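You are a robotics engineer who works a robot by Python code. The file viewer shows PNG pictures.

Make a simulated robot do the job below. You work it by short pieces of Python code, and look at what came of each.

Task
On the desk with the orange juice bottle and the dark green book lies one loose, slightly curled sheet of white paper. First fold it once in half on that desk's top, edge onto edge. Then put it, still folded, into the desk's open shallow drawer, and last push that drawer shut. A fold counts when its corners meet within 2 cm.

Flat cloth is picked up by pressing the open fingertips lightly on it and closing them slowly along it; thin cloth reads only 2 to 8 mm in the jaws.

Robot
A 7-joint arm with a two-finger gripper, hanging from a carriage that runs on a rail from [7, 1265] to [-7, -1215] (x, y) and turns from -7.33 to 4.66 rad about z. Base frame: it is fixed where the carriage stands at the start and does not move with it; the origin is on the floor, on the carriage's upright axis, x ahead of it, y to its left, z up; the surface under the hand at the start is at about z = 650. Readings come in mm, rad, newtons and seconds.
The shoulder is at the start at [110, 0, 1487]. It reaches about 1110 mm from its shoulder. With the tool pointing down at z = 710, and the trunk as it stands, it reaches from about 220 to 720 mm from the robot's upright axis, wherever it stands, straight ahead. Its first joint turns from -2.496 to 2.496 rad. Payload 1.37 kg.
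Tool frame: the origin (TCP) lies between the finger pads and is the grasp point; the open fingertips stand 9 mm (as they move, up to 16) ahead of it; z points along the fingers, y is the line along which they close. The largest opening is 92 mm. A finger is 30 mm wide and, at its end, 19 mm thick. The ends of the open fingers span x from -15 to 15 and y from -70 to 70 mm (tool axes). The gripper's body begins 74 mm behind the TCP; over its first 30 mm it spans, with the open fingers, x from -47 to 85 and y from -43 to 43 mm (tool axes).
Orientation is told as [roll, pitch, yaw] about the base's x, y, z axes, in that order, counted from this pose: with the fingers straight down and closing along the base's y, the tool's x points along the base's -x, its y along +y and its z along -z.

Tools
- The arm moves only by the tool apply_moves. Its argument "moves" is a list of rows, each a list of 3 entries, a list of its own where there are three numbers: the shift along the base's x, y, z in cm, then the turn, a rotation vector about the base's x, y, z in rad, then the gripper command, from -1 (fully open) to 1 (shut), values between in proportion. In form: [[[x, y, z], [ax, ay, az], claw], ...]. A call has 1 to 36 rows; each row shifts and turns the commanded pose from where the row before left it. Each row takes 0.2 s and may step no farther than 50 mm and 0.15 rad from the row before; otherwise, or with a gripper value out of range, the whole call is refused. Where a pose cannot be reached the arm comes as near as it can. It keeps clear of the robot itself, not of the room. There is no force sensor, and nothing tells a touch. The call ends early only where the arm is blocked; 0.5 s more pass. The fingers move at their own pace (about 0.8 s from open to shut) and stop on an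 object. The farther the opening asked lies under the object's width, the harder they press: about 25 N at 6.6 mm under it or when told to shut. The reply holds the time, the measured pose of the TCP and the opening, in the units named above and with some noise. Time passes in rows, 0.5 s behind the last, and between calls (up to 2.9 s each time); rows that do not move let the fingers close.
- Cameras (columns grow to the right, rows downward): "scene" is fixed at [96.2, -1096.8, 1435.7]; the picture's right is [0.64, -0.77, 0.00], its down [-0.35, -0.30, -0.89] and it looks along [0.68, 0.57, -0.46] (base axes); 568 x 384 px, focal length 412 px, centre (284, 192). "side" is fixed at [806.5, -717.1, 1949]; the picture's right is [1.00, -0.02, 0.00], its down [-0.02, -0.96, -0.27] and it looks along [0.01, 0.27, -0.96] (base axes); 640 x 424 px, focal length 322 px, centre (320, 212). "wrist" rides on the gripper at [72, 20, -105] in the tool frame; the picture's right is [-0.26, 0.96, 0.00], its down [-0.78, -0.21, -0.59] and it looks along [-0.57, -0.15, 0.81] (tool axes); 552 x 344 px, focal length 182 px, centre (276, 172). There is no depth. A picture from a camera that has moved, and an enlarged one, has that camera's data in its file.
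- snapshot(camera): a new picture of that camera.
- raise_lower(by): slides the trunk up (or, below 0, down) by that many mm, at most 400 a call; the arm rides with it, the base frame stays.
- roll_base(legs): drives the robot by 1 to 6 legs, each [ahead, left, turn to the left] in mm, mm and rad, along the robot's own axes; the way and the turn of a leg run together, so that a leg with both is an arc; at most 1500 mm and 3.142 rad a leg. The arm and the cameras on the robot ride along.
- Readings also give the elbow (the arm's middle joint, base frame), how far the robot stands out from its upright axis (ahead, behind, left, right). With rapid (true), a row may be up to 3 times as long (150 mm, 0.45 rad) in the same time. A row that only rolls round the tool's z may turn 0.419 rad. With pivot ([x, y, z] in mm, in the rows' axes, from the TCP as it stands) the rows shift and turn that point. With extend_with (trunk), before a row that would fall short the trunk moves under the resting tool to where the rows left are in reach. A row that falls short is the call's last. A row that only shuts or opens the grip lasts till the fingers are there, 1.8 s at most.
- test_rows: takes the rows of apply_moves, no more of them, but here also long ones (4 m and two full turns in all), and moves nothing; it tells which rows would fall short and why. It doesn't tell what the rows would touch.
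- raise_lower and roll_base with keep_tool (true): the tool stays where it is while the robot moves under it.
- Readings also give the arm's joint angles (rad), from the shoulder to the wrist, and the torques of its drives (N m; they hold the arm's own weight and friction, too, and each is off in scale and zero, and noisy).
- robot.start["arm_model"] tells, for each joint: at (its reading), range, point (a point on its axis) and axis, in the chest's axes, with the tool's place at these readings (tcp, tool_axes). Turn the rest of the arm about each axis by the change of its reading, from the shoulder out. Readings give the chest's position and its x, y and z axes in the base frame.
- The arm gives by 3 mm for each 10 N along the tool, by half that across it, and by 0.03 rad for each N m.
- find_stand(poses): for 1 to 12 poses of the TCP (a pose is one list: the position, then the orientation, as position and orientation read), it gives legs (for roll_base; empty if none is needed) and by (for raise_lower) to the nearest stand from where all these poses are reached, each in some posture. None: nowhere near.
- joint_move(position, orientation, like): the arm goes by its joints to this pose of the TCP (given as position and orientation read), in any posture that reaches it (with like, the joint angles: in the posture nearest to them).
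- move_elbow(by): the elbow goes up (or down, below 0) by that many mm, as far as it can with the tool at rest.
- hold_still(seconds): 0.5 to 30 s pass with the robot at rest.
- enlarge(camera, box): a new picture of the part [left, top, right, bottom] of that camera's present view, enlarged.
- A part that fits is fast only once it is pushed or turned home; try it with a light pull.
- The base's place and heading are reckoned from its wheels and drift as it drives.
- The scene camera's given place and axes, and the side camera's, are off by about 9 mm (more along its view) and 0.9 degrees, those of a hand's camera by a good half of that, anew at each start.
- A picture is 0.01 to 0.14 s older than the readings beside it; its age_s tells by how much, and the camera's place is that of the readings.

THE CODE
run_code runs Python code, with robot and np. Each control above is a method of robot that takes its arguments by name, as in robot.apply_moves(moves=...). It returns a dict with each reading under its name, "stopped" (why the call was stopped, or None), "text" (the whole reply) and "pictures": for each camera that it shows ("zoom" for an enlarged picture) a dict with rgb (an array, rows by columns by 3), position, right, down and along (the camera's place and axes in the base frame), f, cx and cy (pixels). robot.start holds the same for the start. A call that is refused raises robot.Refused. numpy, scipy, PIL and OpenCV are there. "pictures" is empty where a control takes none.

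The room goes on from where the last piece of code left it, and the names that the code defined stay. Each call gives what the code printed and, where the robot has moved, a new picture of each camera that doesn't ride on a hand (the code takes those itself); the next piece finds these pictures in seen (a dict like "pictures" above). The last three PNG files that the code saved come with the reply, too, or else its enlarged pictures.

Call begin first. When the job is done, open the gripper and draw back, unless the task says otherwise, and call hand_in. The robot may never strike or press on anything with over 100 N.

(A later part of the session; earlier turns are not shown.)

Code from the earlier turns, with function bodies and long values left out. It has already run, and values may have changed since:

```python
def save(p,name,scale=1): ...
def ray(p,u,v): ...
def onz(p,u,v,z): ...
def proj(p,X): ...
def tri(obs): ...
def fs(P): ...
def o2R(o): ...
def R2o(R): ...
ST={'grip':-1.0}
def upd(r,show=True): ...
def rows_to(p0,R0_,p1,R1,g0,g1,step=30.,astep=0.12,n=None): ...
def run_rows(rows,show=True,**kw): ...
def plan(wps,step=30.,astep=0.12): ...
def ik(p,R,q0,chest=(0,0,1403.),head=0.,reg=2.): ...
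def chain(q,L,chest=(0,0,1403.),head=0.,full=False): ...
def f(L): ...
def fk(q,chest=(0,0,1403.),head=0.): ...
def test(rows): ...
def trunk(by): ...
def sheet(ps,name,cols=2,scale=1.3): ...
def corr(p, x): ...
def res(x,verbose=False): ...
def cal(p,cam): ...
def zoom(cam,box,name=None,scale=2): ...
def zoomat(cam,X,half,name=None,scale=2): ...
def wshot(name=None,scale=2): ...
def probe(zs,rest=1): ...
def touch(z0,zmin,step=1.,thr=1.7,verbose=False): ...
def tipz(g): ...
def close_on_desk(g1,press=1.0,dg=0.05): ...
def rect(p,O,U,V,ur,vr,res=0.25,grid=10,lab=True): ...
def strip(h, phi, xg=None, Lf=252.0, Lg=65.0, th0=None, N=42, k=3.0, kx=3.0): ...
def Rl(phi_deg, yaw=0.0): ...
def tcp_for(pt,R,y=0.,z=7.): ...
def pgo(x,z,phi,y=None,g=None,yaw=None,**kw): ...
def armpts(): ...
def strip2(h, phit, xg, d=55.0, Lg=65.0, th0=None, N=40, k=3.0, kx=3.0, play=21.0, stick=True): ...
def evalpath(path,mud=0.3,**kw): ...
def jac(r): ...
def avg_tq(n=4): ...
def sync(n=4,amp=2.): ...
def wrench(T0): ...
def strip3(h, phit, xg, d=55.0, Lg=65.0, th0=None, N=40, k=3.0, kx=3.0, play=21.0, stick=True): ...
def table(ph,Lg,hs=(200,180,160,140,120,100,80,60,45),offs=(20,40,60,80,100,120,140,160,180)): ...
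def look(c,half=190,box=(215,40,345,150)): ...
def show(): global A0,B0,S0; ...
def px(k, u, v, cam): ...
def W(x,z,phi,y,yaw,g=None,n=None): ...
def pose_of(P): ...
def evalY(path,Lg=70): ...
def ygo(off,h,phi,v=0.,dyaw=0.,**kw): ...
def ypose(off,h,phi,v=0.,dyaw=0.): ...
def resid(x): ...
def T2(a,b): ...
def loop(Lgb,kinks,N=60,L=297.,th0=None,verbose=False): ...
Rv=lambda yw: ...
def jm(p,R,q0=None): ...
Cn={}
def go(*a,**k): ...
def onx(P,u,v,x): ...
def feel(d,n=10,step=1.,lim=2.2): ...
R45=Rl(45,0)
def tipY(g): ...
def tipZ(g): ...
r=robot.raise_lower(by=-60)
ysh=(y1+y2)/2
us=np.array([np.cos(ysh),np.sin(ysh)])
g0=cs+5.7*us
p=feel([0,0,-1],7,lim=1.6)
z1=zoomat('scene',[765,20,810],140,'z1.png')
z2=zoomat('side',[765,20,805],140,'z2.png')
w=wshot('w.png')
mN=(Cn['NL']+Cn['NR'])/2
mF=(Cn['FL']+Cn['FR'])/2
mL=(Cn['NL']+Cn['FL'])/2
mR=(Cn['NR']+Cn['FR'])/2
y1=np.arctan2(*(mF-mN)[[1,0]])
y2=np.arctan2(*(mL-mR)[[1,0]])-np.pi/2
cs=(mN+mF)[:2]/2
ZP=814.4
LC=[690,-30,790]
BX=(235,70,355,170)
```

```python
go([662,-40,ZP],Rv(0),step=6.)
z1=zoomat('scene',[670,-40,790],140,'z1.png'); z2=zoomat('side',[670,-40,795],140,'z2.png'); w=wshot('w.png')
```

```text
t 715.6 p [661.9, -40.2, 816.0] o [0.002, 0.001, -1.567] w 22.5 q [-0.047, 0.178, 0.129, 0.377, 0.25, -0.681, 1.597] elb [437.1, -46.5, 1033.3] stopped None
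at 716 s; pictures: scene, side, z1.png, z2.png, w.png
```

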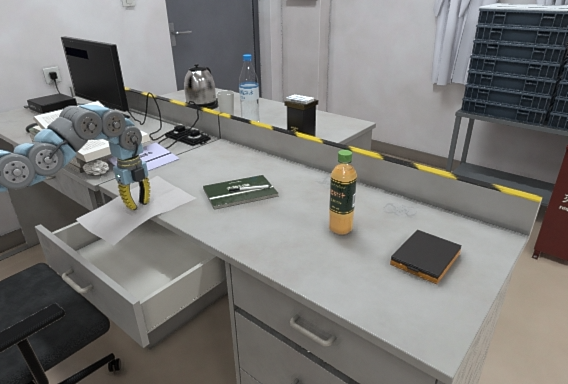

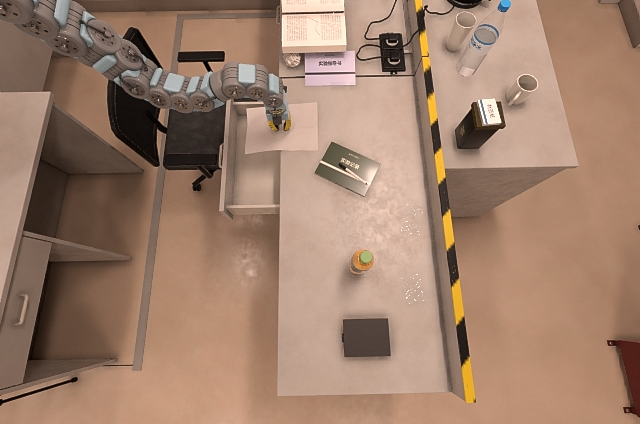

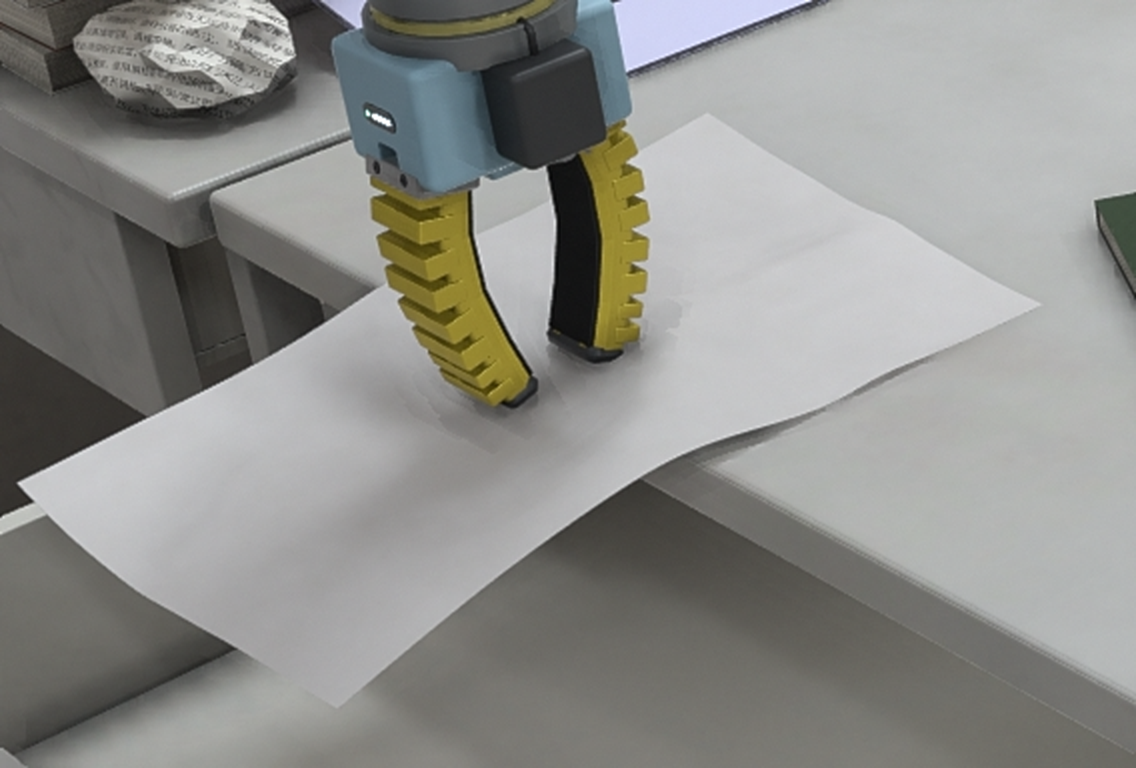

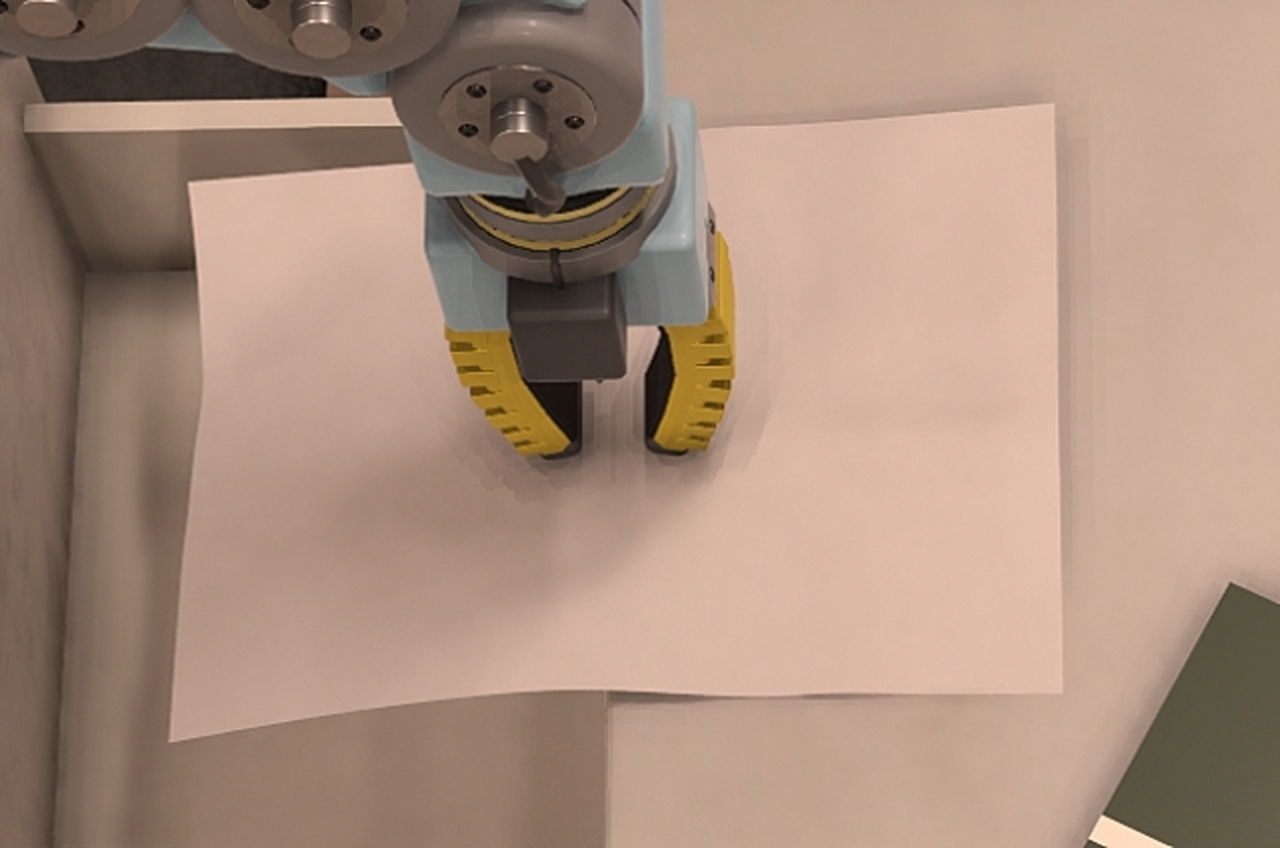

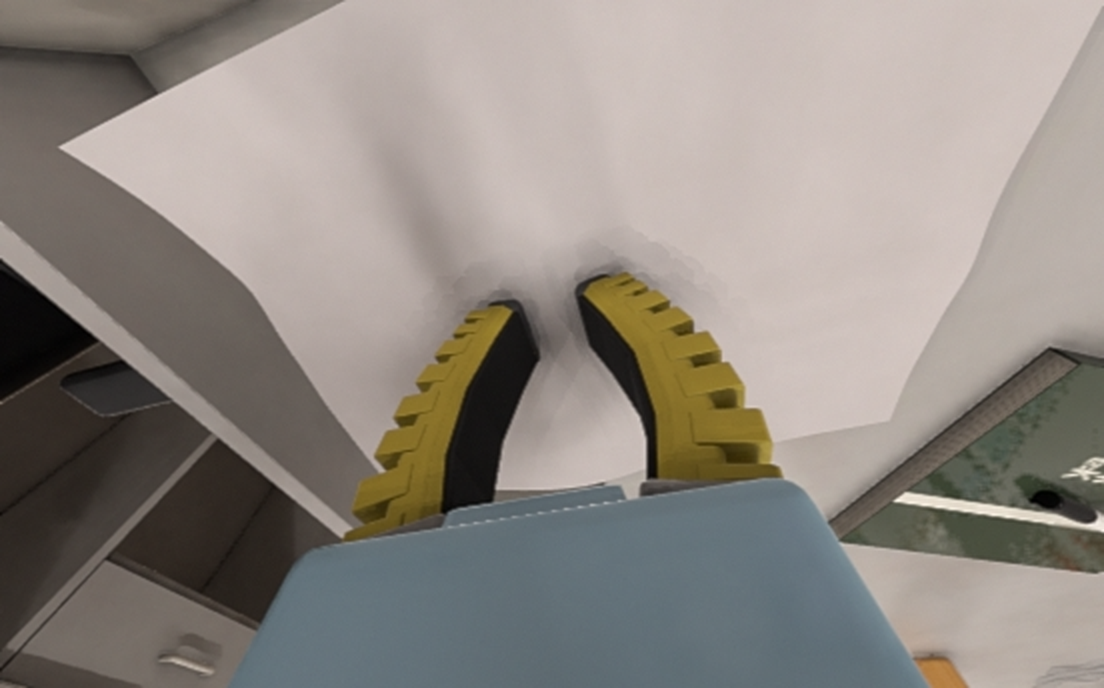

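```python
for n,a,b in [('NL',(17,483),(188,183)),('NR',(338,708),(169,742)),('FL',(708,113),(1054,103)),('FR',(1042,304),(1063,693))]:
    Cn[n]=T2(a,b)[0]; print(n,T2(a,b))
print('edge',onz(z2,607/2,720/2,797),onz(z2,604/2,840/2,797))
print('len',np.linalg.norm(Cn['FL']-Cn['NL']),np.linalg.norm(Cn['FR']-Cn['NR']))
for k in ('NL','NR'): print(k,np.hypot(Cn[k][0]-660,Cn[k][2]-803))
print('wrist FR',onz(w,889/2,420/2,801),'wrist NL',tri([(w,59/2,147/2),(z1,17/2,483/2),(z2,188/2,183/2)]))
```

```text
NL (array([514.5,  62.8, 783.7]), array([0.3, 0.3]))
NR (array([ 514.7, -142.2,  777.6]), array([0.1, 0.1]))
FL (array([809.3,  63.3, 816.4]), array([0., 0.]))
FR (array([ 807.2, -142.8,  798.7]), array([0.1, 0.1]))
edge [ 660.253 -147.664  797.   ] [ 659.625 -189.615  797.   ]
len 296.60846245513625 293.26066903013094
NL 146.7744528179206
NR 147.50338979155694
wrist FR [ 805.893 -140.343  801.   ] wrist NL (array([514.5,  62.9, 783.5]), array([0.2, 0.4, 0.2]))
at 716 s; pictures: none, as the robot has not moved
```

```python
YC=-40.
def wipe_pose(phi,g=0.5):
    R=Rl(phi,0); back=2.0*phi/45
    if phi<=13.4: return tcp_for([685.5-back,YC,799.4],R,23.5,15.),R
    return tcp_for([674.7-back,YC,799.4],R,tipY(g),tipZ(g)),R
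LC=[665,-40,780]
for seg in ([3,6,9,12,15],[18,21,24,27,30],[33,36,39,42,45]):
    rows=plan([(*wipe_pose(ph),None,1) for ph in seg]); t=test(rows)
    assert t.startswith('every'),t
    run_rows(rows); print(ST['cp'].round(1))
    look(LC,150,BX)
show()
```

```text
t 717.6 p [657.4, -39.2, 810.4] o [0.267, -0.004, -1.569] w 22.9 q [-0.003, 0.103, 0.12, 0.45, 0.246, -0.613, 1.627] elb [371.4, -49.3, 998.2] stopped None
[658.2 -40.  808.1]
t 719.2 p [655.8, -38.8, 805.5] o [0.522, -0.003, -1.573] w 22.9 q [0.009, 0.04, 0.136, 0.483, 0.25, -0.506, 1.66] elb [304.6, -56.1, 971.1] stopped None
[655.9 -40.  803.7]
t 721.4 p [654.2, -39.3, 799.7] o [0.787, -0.005, -1.569] w 22.9 q [0.009, -0.014, 0.133, 0.483, 0.206, -0.365, 1.662] elb [249.3, -56.7, 942.9] stopped None
[654.7 -40.  799. ]
at 723 s; pictures: scene, side, a.png, b.png, c.png
```

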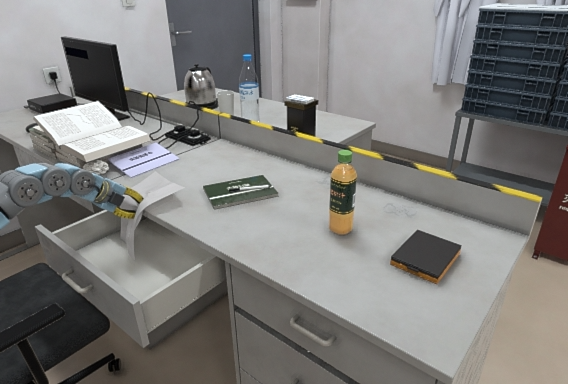

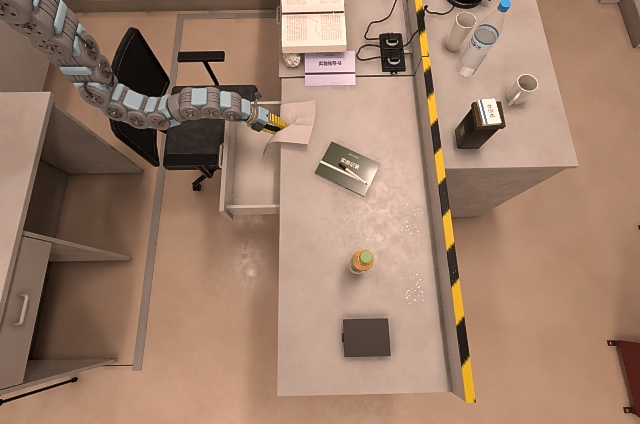

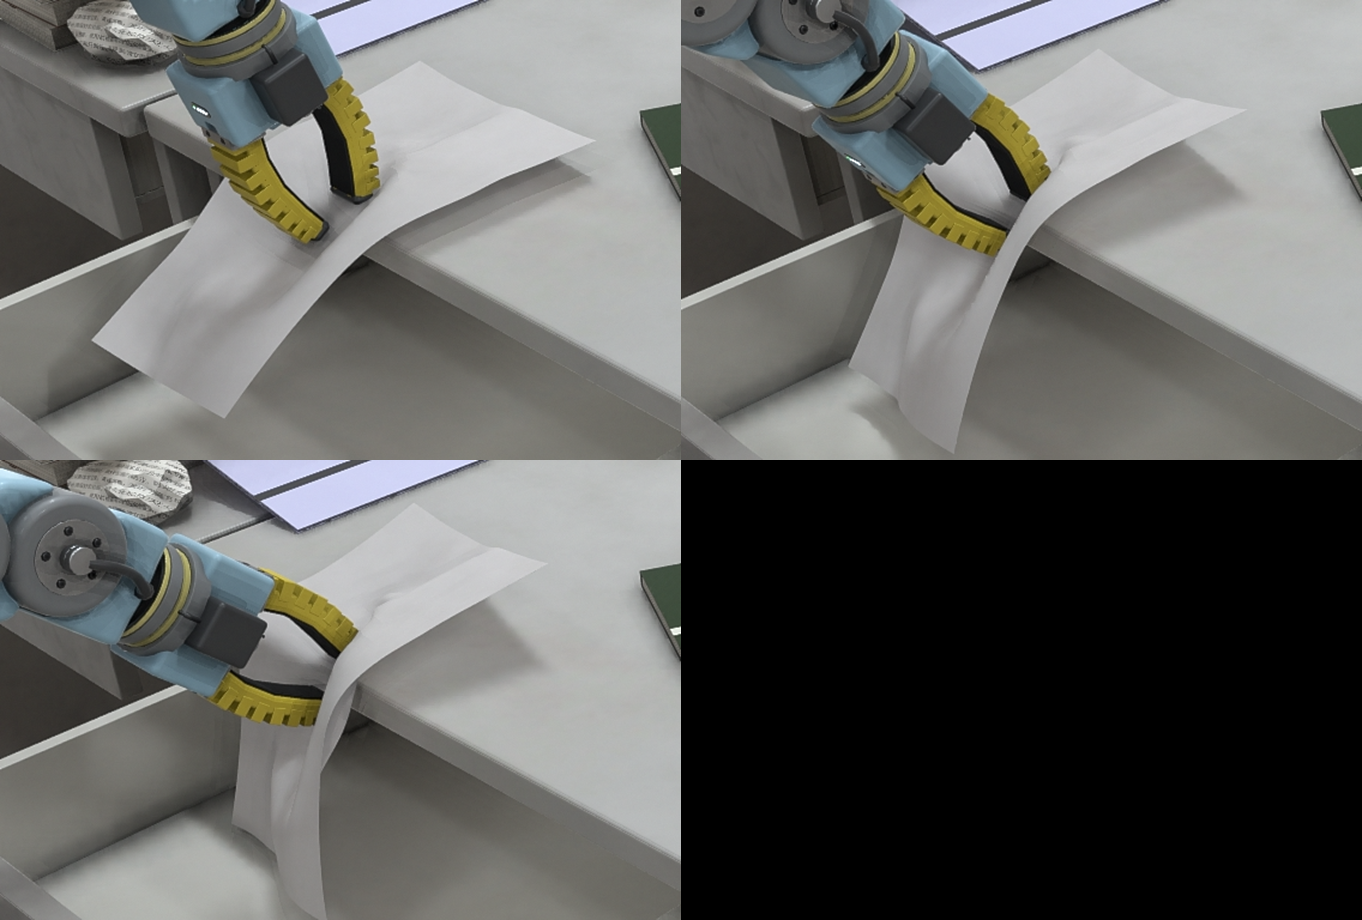

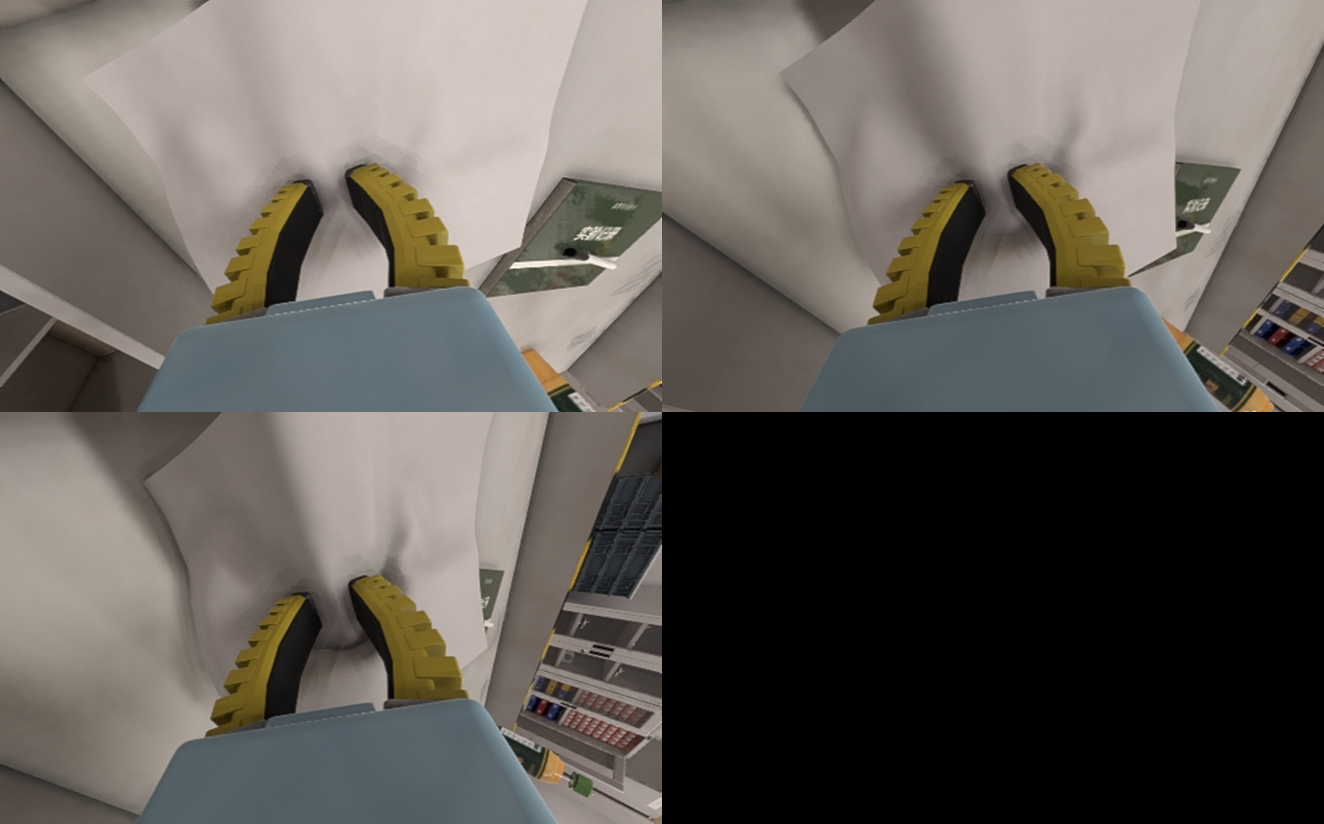

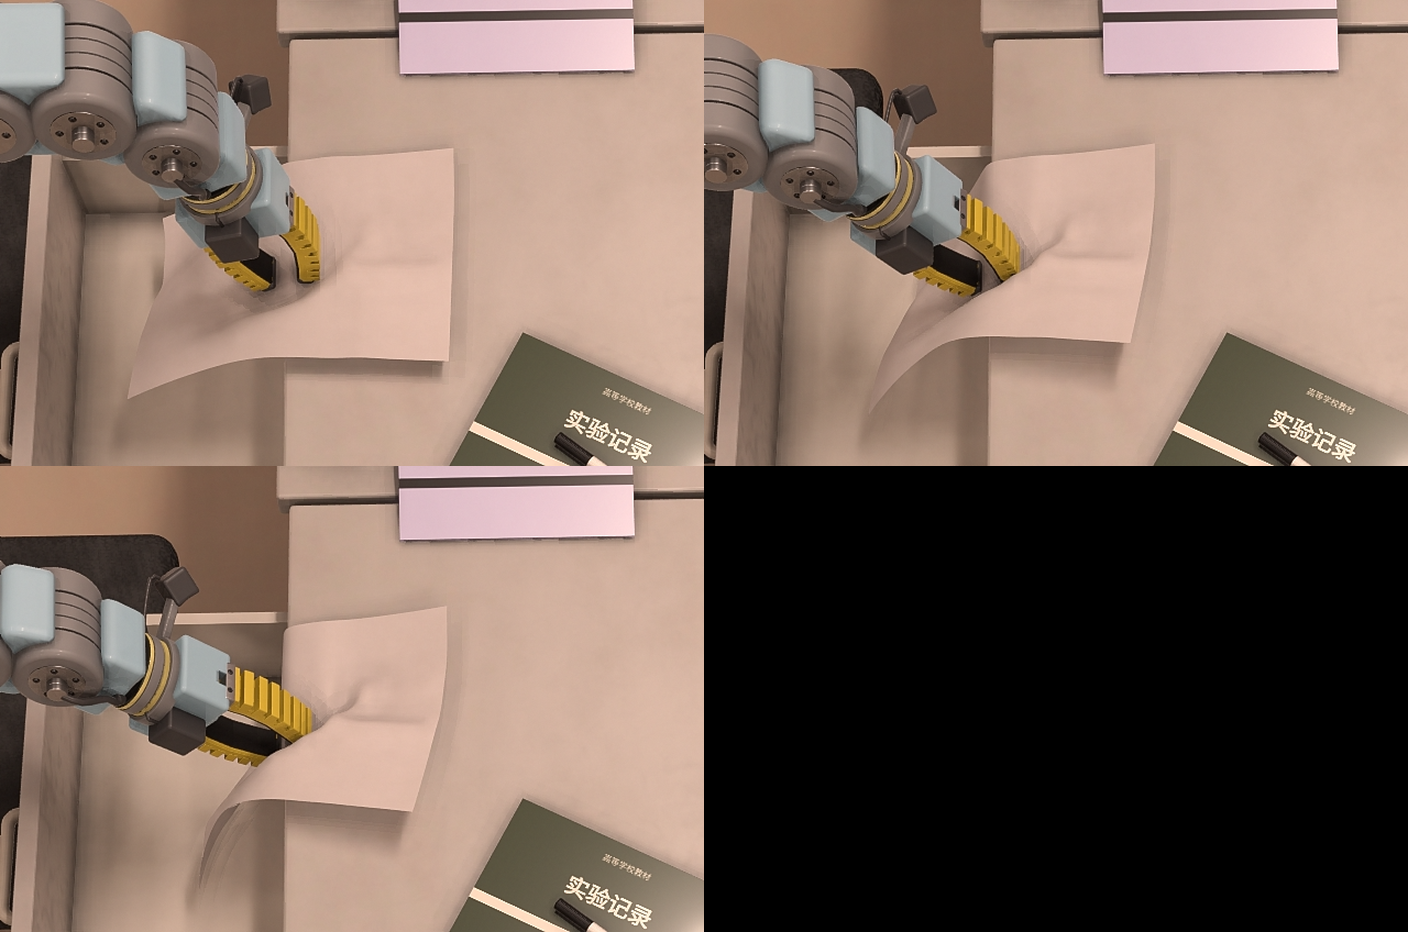

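```python
z1=zoomat('scene',[670,-40,790],130,'z1.png')
for seg in ([42,39,36,33,30,27,24,21,18,15],[12,9,6,3,0]):
    rows=plan([(*wipe_pose(ph),None,1) for ph in seg]); t=test(rows)
    if not t.startswith('every'): print(t); raise RuntimeError
    run_rows(rows); print(ST['cp'].round(1))
    look(LC,150,BX)
go([700,-20,ZP],Rv(0),step=6.)
look(LC,150,BX)
show()
```

```text
t 725.0 p [658.1, -40.1, 809.8] o [0.267, 0.004, -1.567] w 23.6 q [0.002, 0.103, 0.124, 0.449, 0.264, -0.611, 1.627] elb [369.6, -53.0, 1000.1] stopped None
[658.2 -40.  808.1]
t 727.0 p [663.0, -40.1, 815.4] o [0.003, 0.002, -1.566] w 23.6 q [-0.047, 0.18, 0.127, 0.375, 0.244, -0.679, 1.595] elb [440.2, -45.5, 1038.2] stopped None
[662.  -40.  814.4]
t 729.1 p [700.0, -21.2, 815.2] o [0.0, -0.001, -1.568] w 23.6 q [-0.103, 0.223, 0.12, 0.314, 0.201, -0.646, 1.592] elb [477.9, -25.1, 1052.7] stopped None
at 730 s; pictures: scene, side, a.png, b.png, c.png
```

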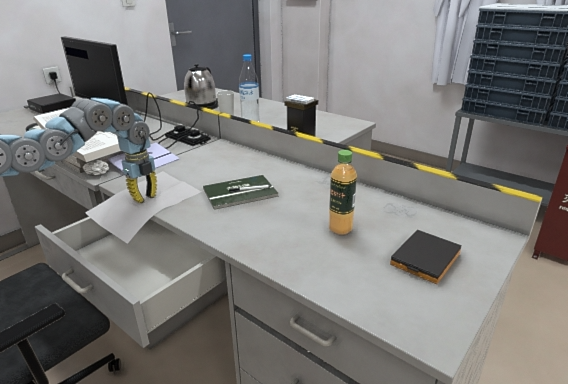

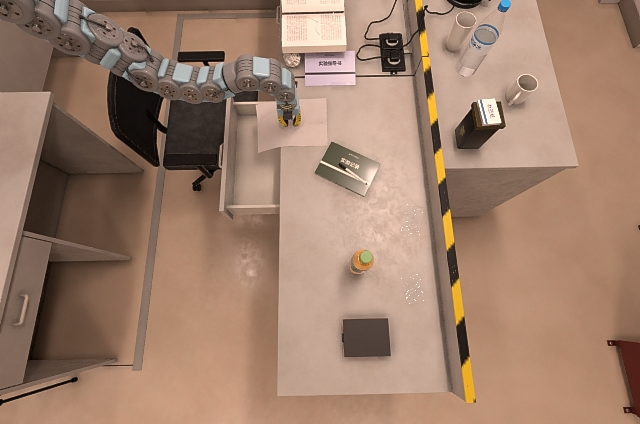

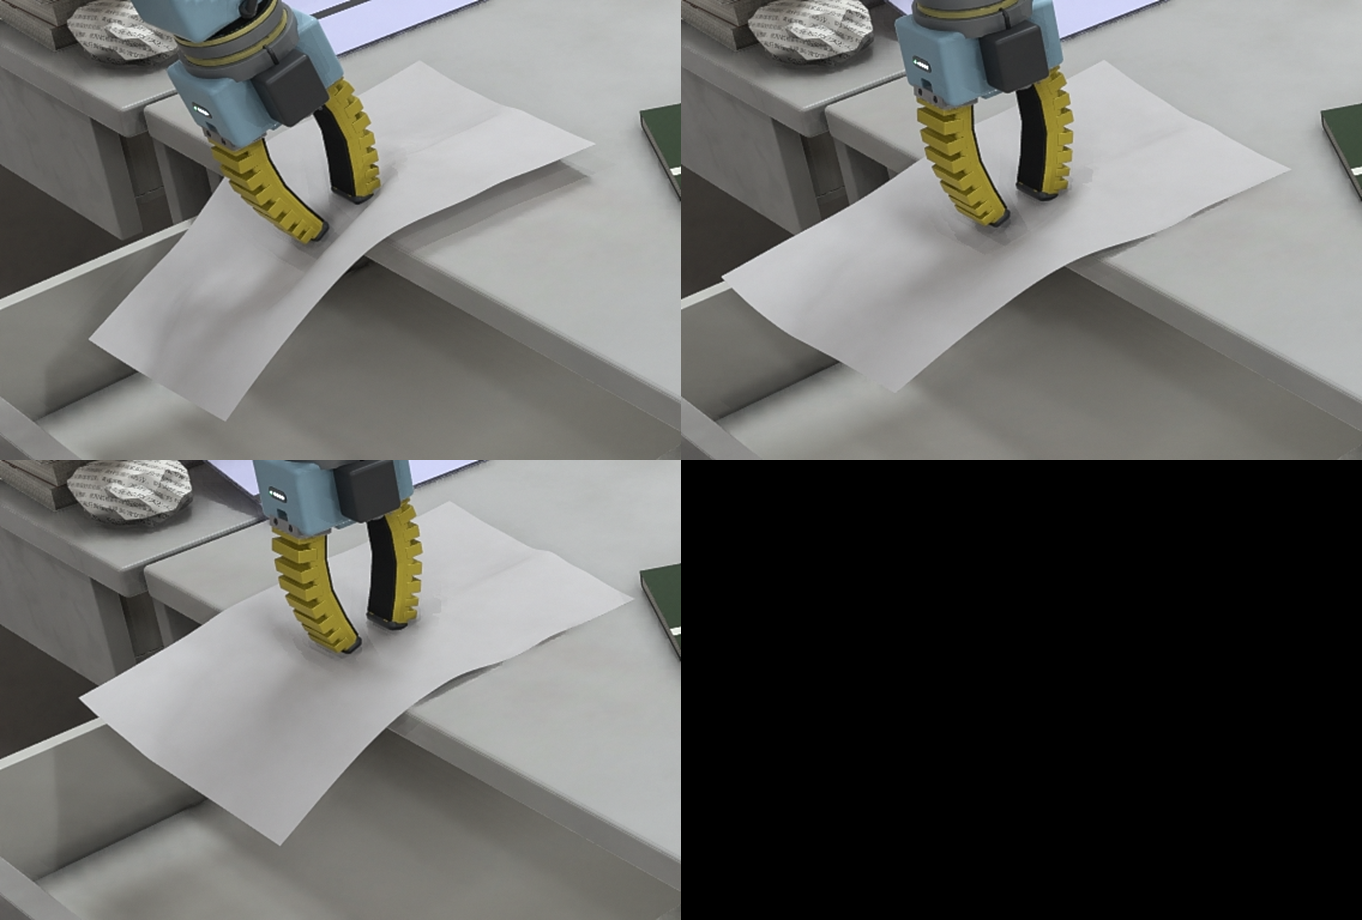

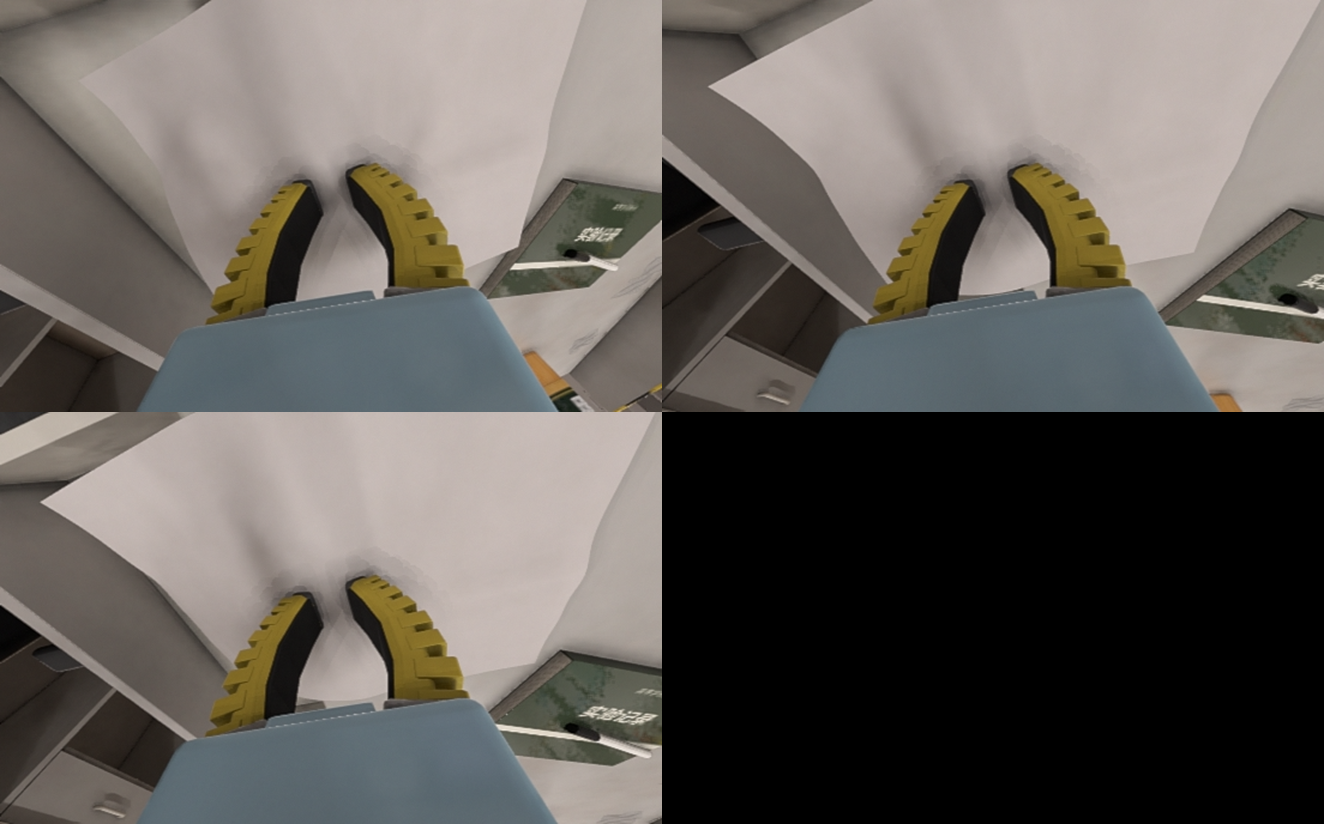

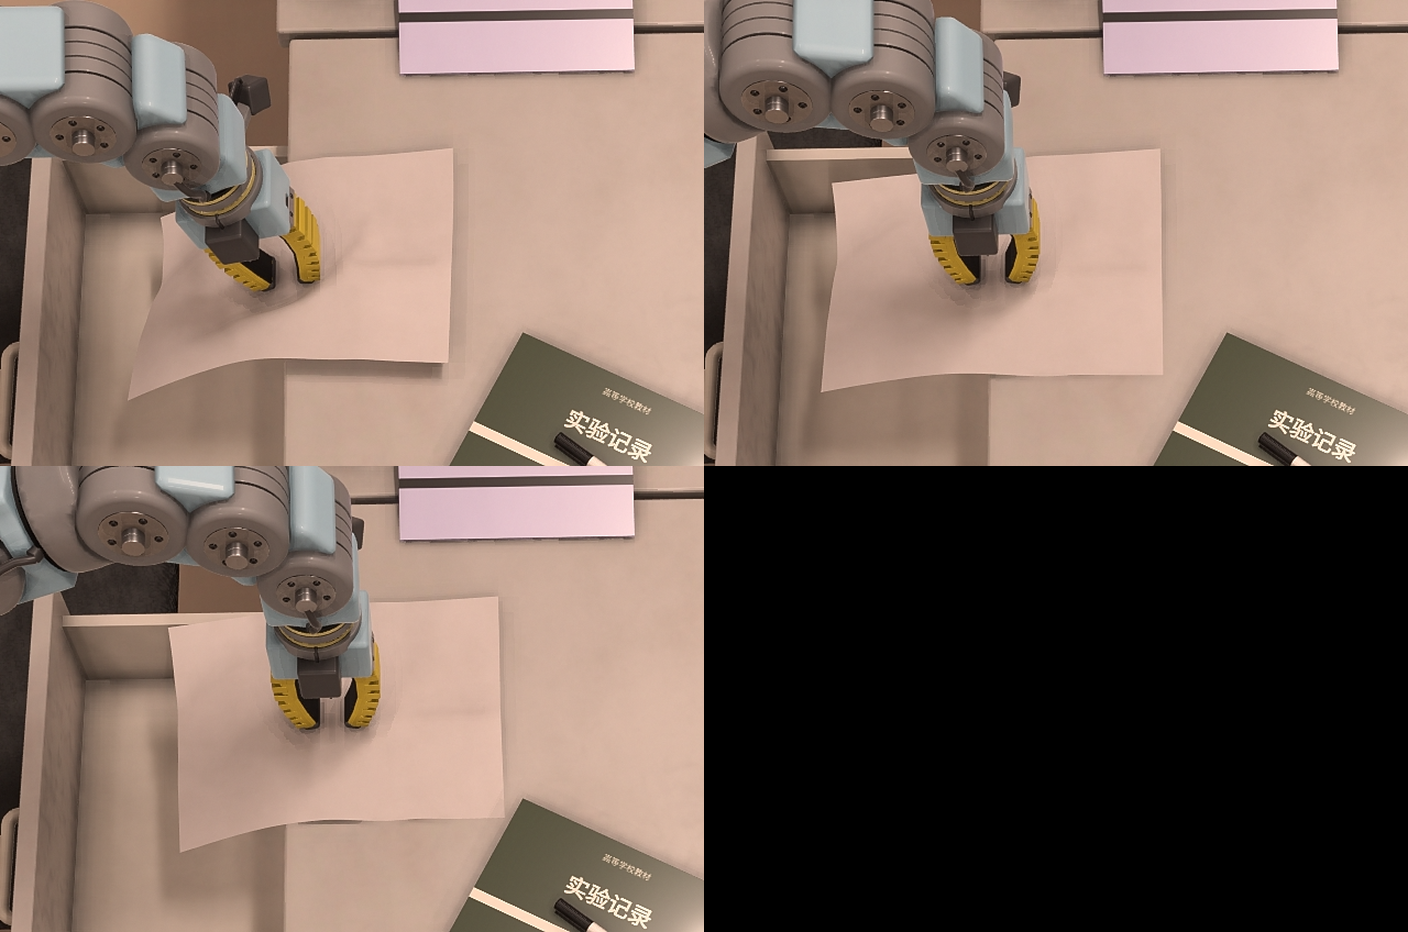

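```python
go([730,5,ZP],Rv(0),step=6.,show=False)
go([765,15,ZP],Rv(0),step=6.)
z1=zoomat('scene',[765,20,810],140,'z1.png'); z2=zoomat('side',[765,20,805],140,'z2.png'); w=wshot('w.png')
```

```text
t 733.5 p [765.0, 16.3, 815.3] o [-0.002, -0.001, -1.568] w 23.6 q [-0.175, 0.33, 0.103, 0.157, 0.113, -0.545, 1.576] elb [542.1, 12.6, 1111.6] stopped None
at 733 s; pictures: scene, side, z1.png, z2.png, w.png
```

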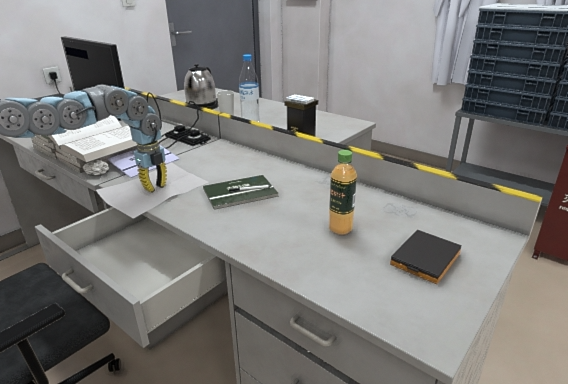

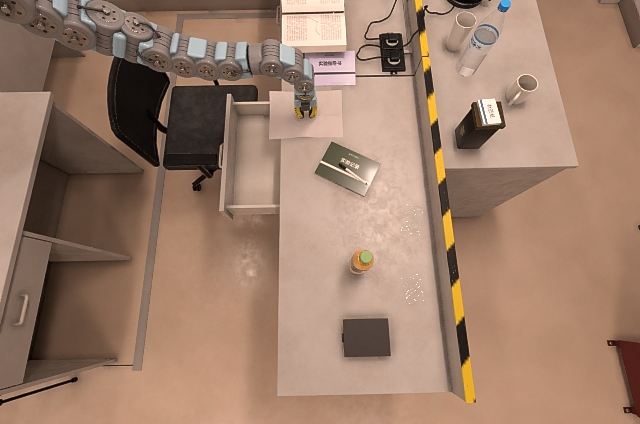

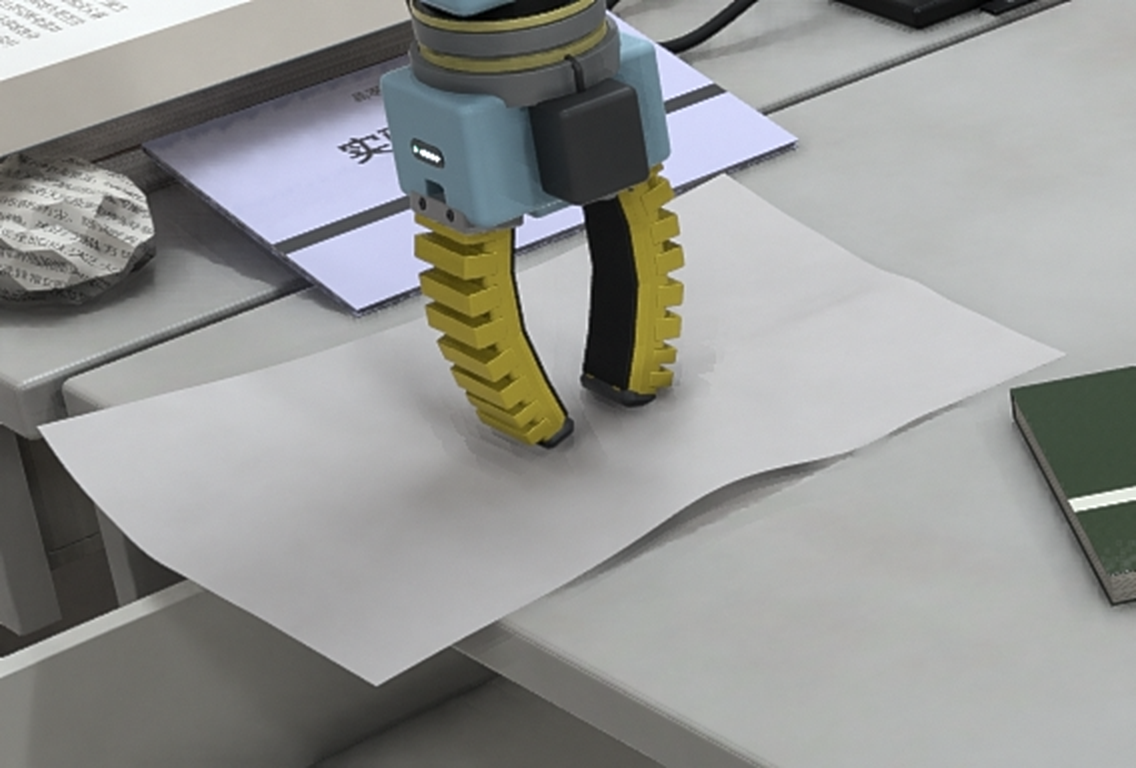

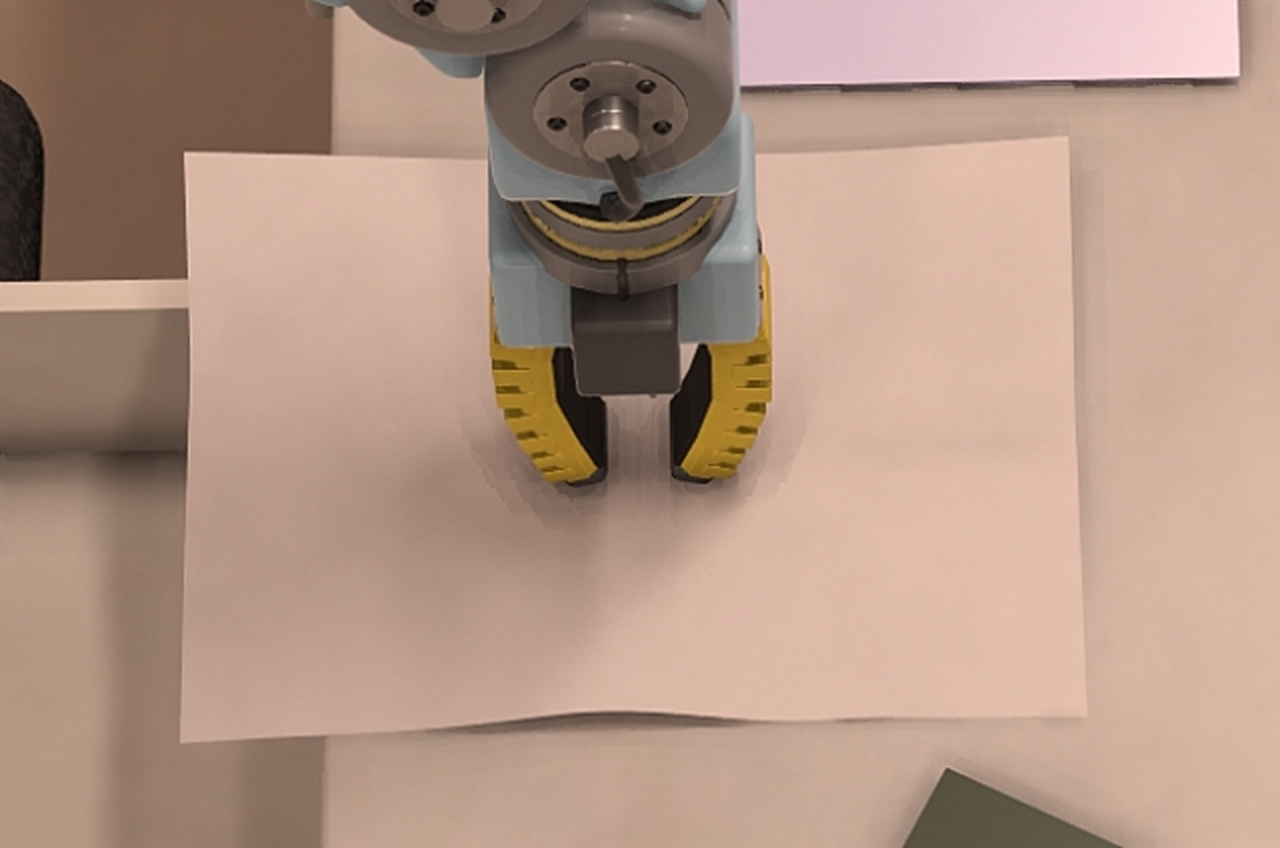

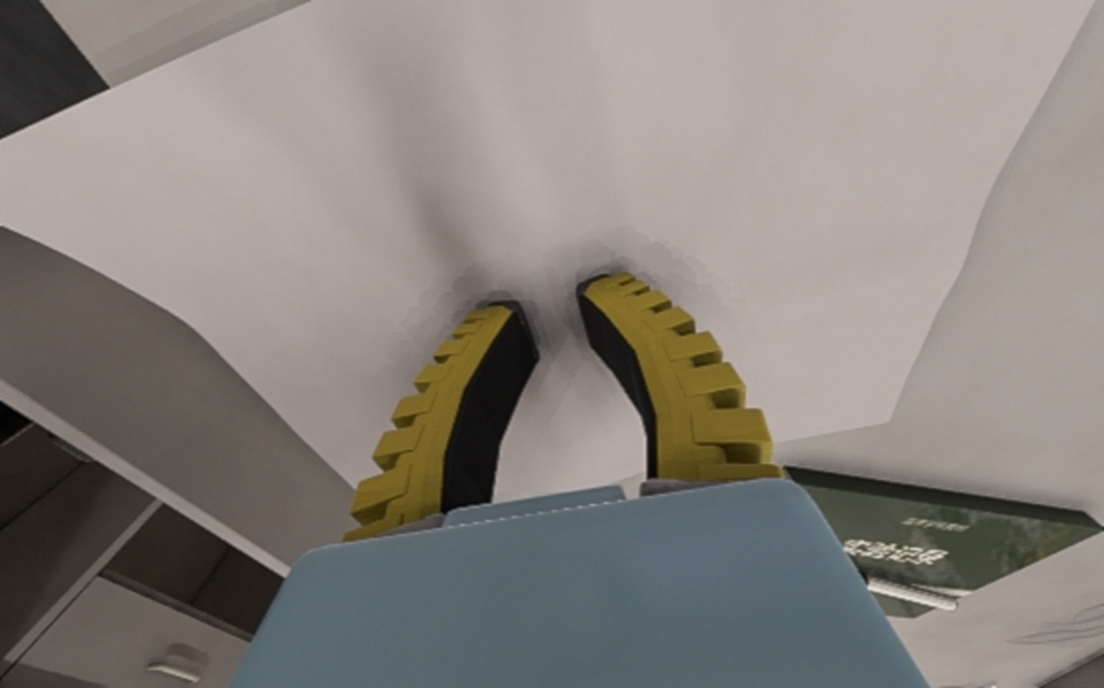

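```python
for n,a,b in [('NL',(38,426),(184,152)),('NR',(377,686),(180,743)),('FL',(725,174),(1069,137)),('FR',(1066,353),(1087,716))]:
    Cn[n]=T2(a,b)[0]
print('centre',np.mean(list(Cn.values()),0),ST['cp'])
LC=[765,15,815]; BX=(255,75,365,150)
for g in (0.6,0.7,0.8):
    close_on_desk(g,press=0.7,dg=0.1)
    go(n=2,show=False)
    look(LC,130,BX)
show()
```

```text
centre [761.9   14.25 808.8 ] [765.   15.  814.4]
t 734.0 p [764.7, 16.1, 815.1] o [-0.004, 0.002, -1.566] w 17.1 q [-0.175, 0.335, 0.103, 0.15, 0.112, -0.539, 1.573] elb [540.6, 15.0, 1113.2] stopped None
[-0.13, 15.87, 0.44, 0.61, 0.07, -0.35, -0.04]
t 735.5 p [763.6, 17.5, 815.3] o [-0.004, 0.002, -1.566] w 13.3 q [-0.175, 0.333, 0.103, 0.152, 0.112, -0.541, 1.573] elb [541.4, 15.0, 1111.5] stopped None
[0.24, 15.2, 0.79, -0.06, -0.08, -0.88, -0.05]
t 736.7 p [764.0, 17.4, 814.8] o [-0.004, 0.002, -1.566] w 9.0 q [-0.173, 0.335, 0.103, 0.15, 0.112, -0.539, 1.571] elb [542.3, 14.2, 1113.9] stopped None
[0.84, 17.8, 1.45, -2.94, -0.11, -0.4, -0.02]
at 737 s; pictures: scene, side, a.png, b.png, c.png
```

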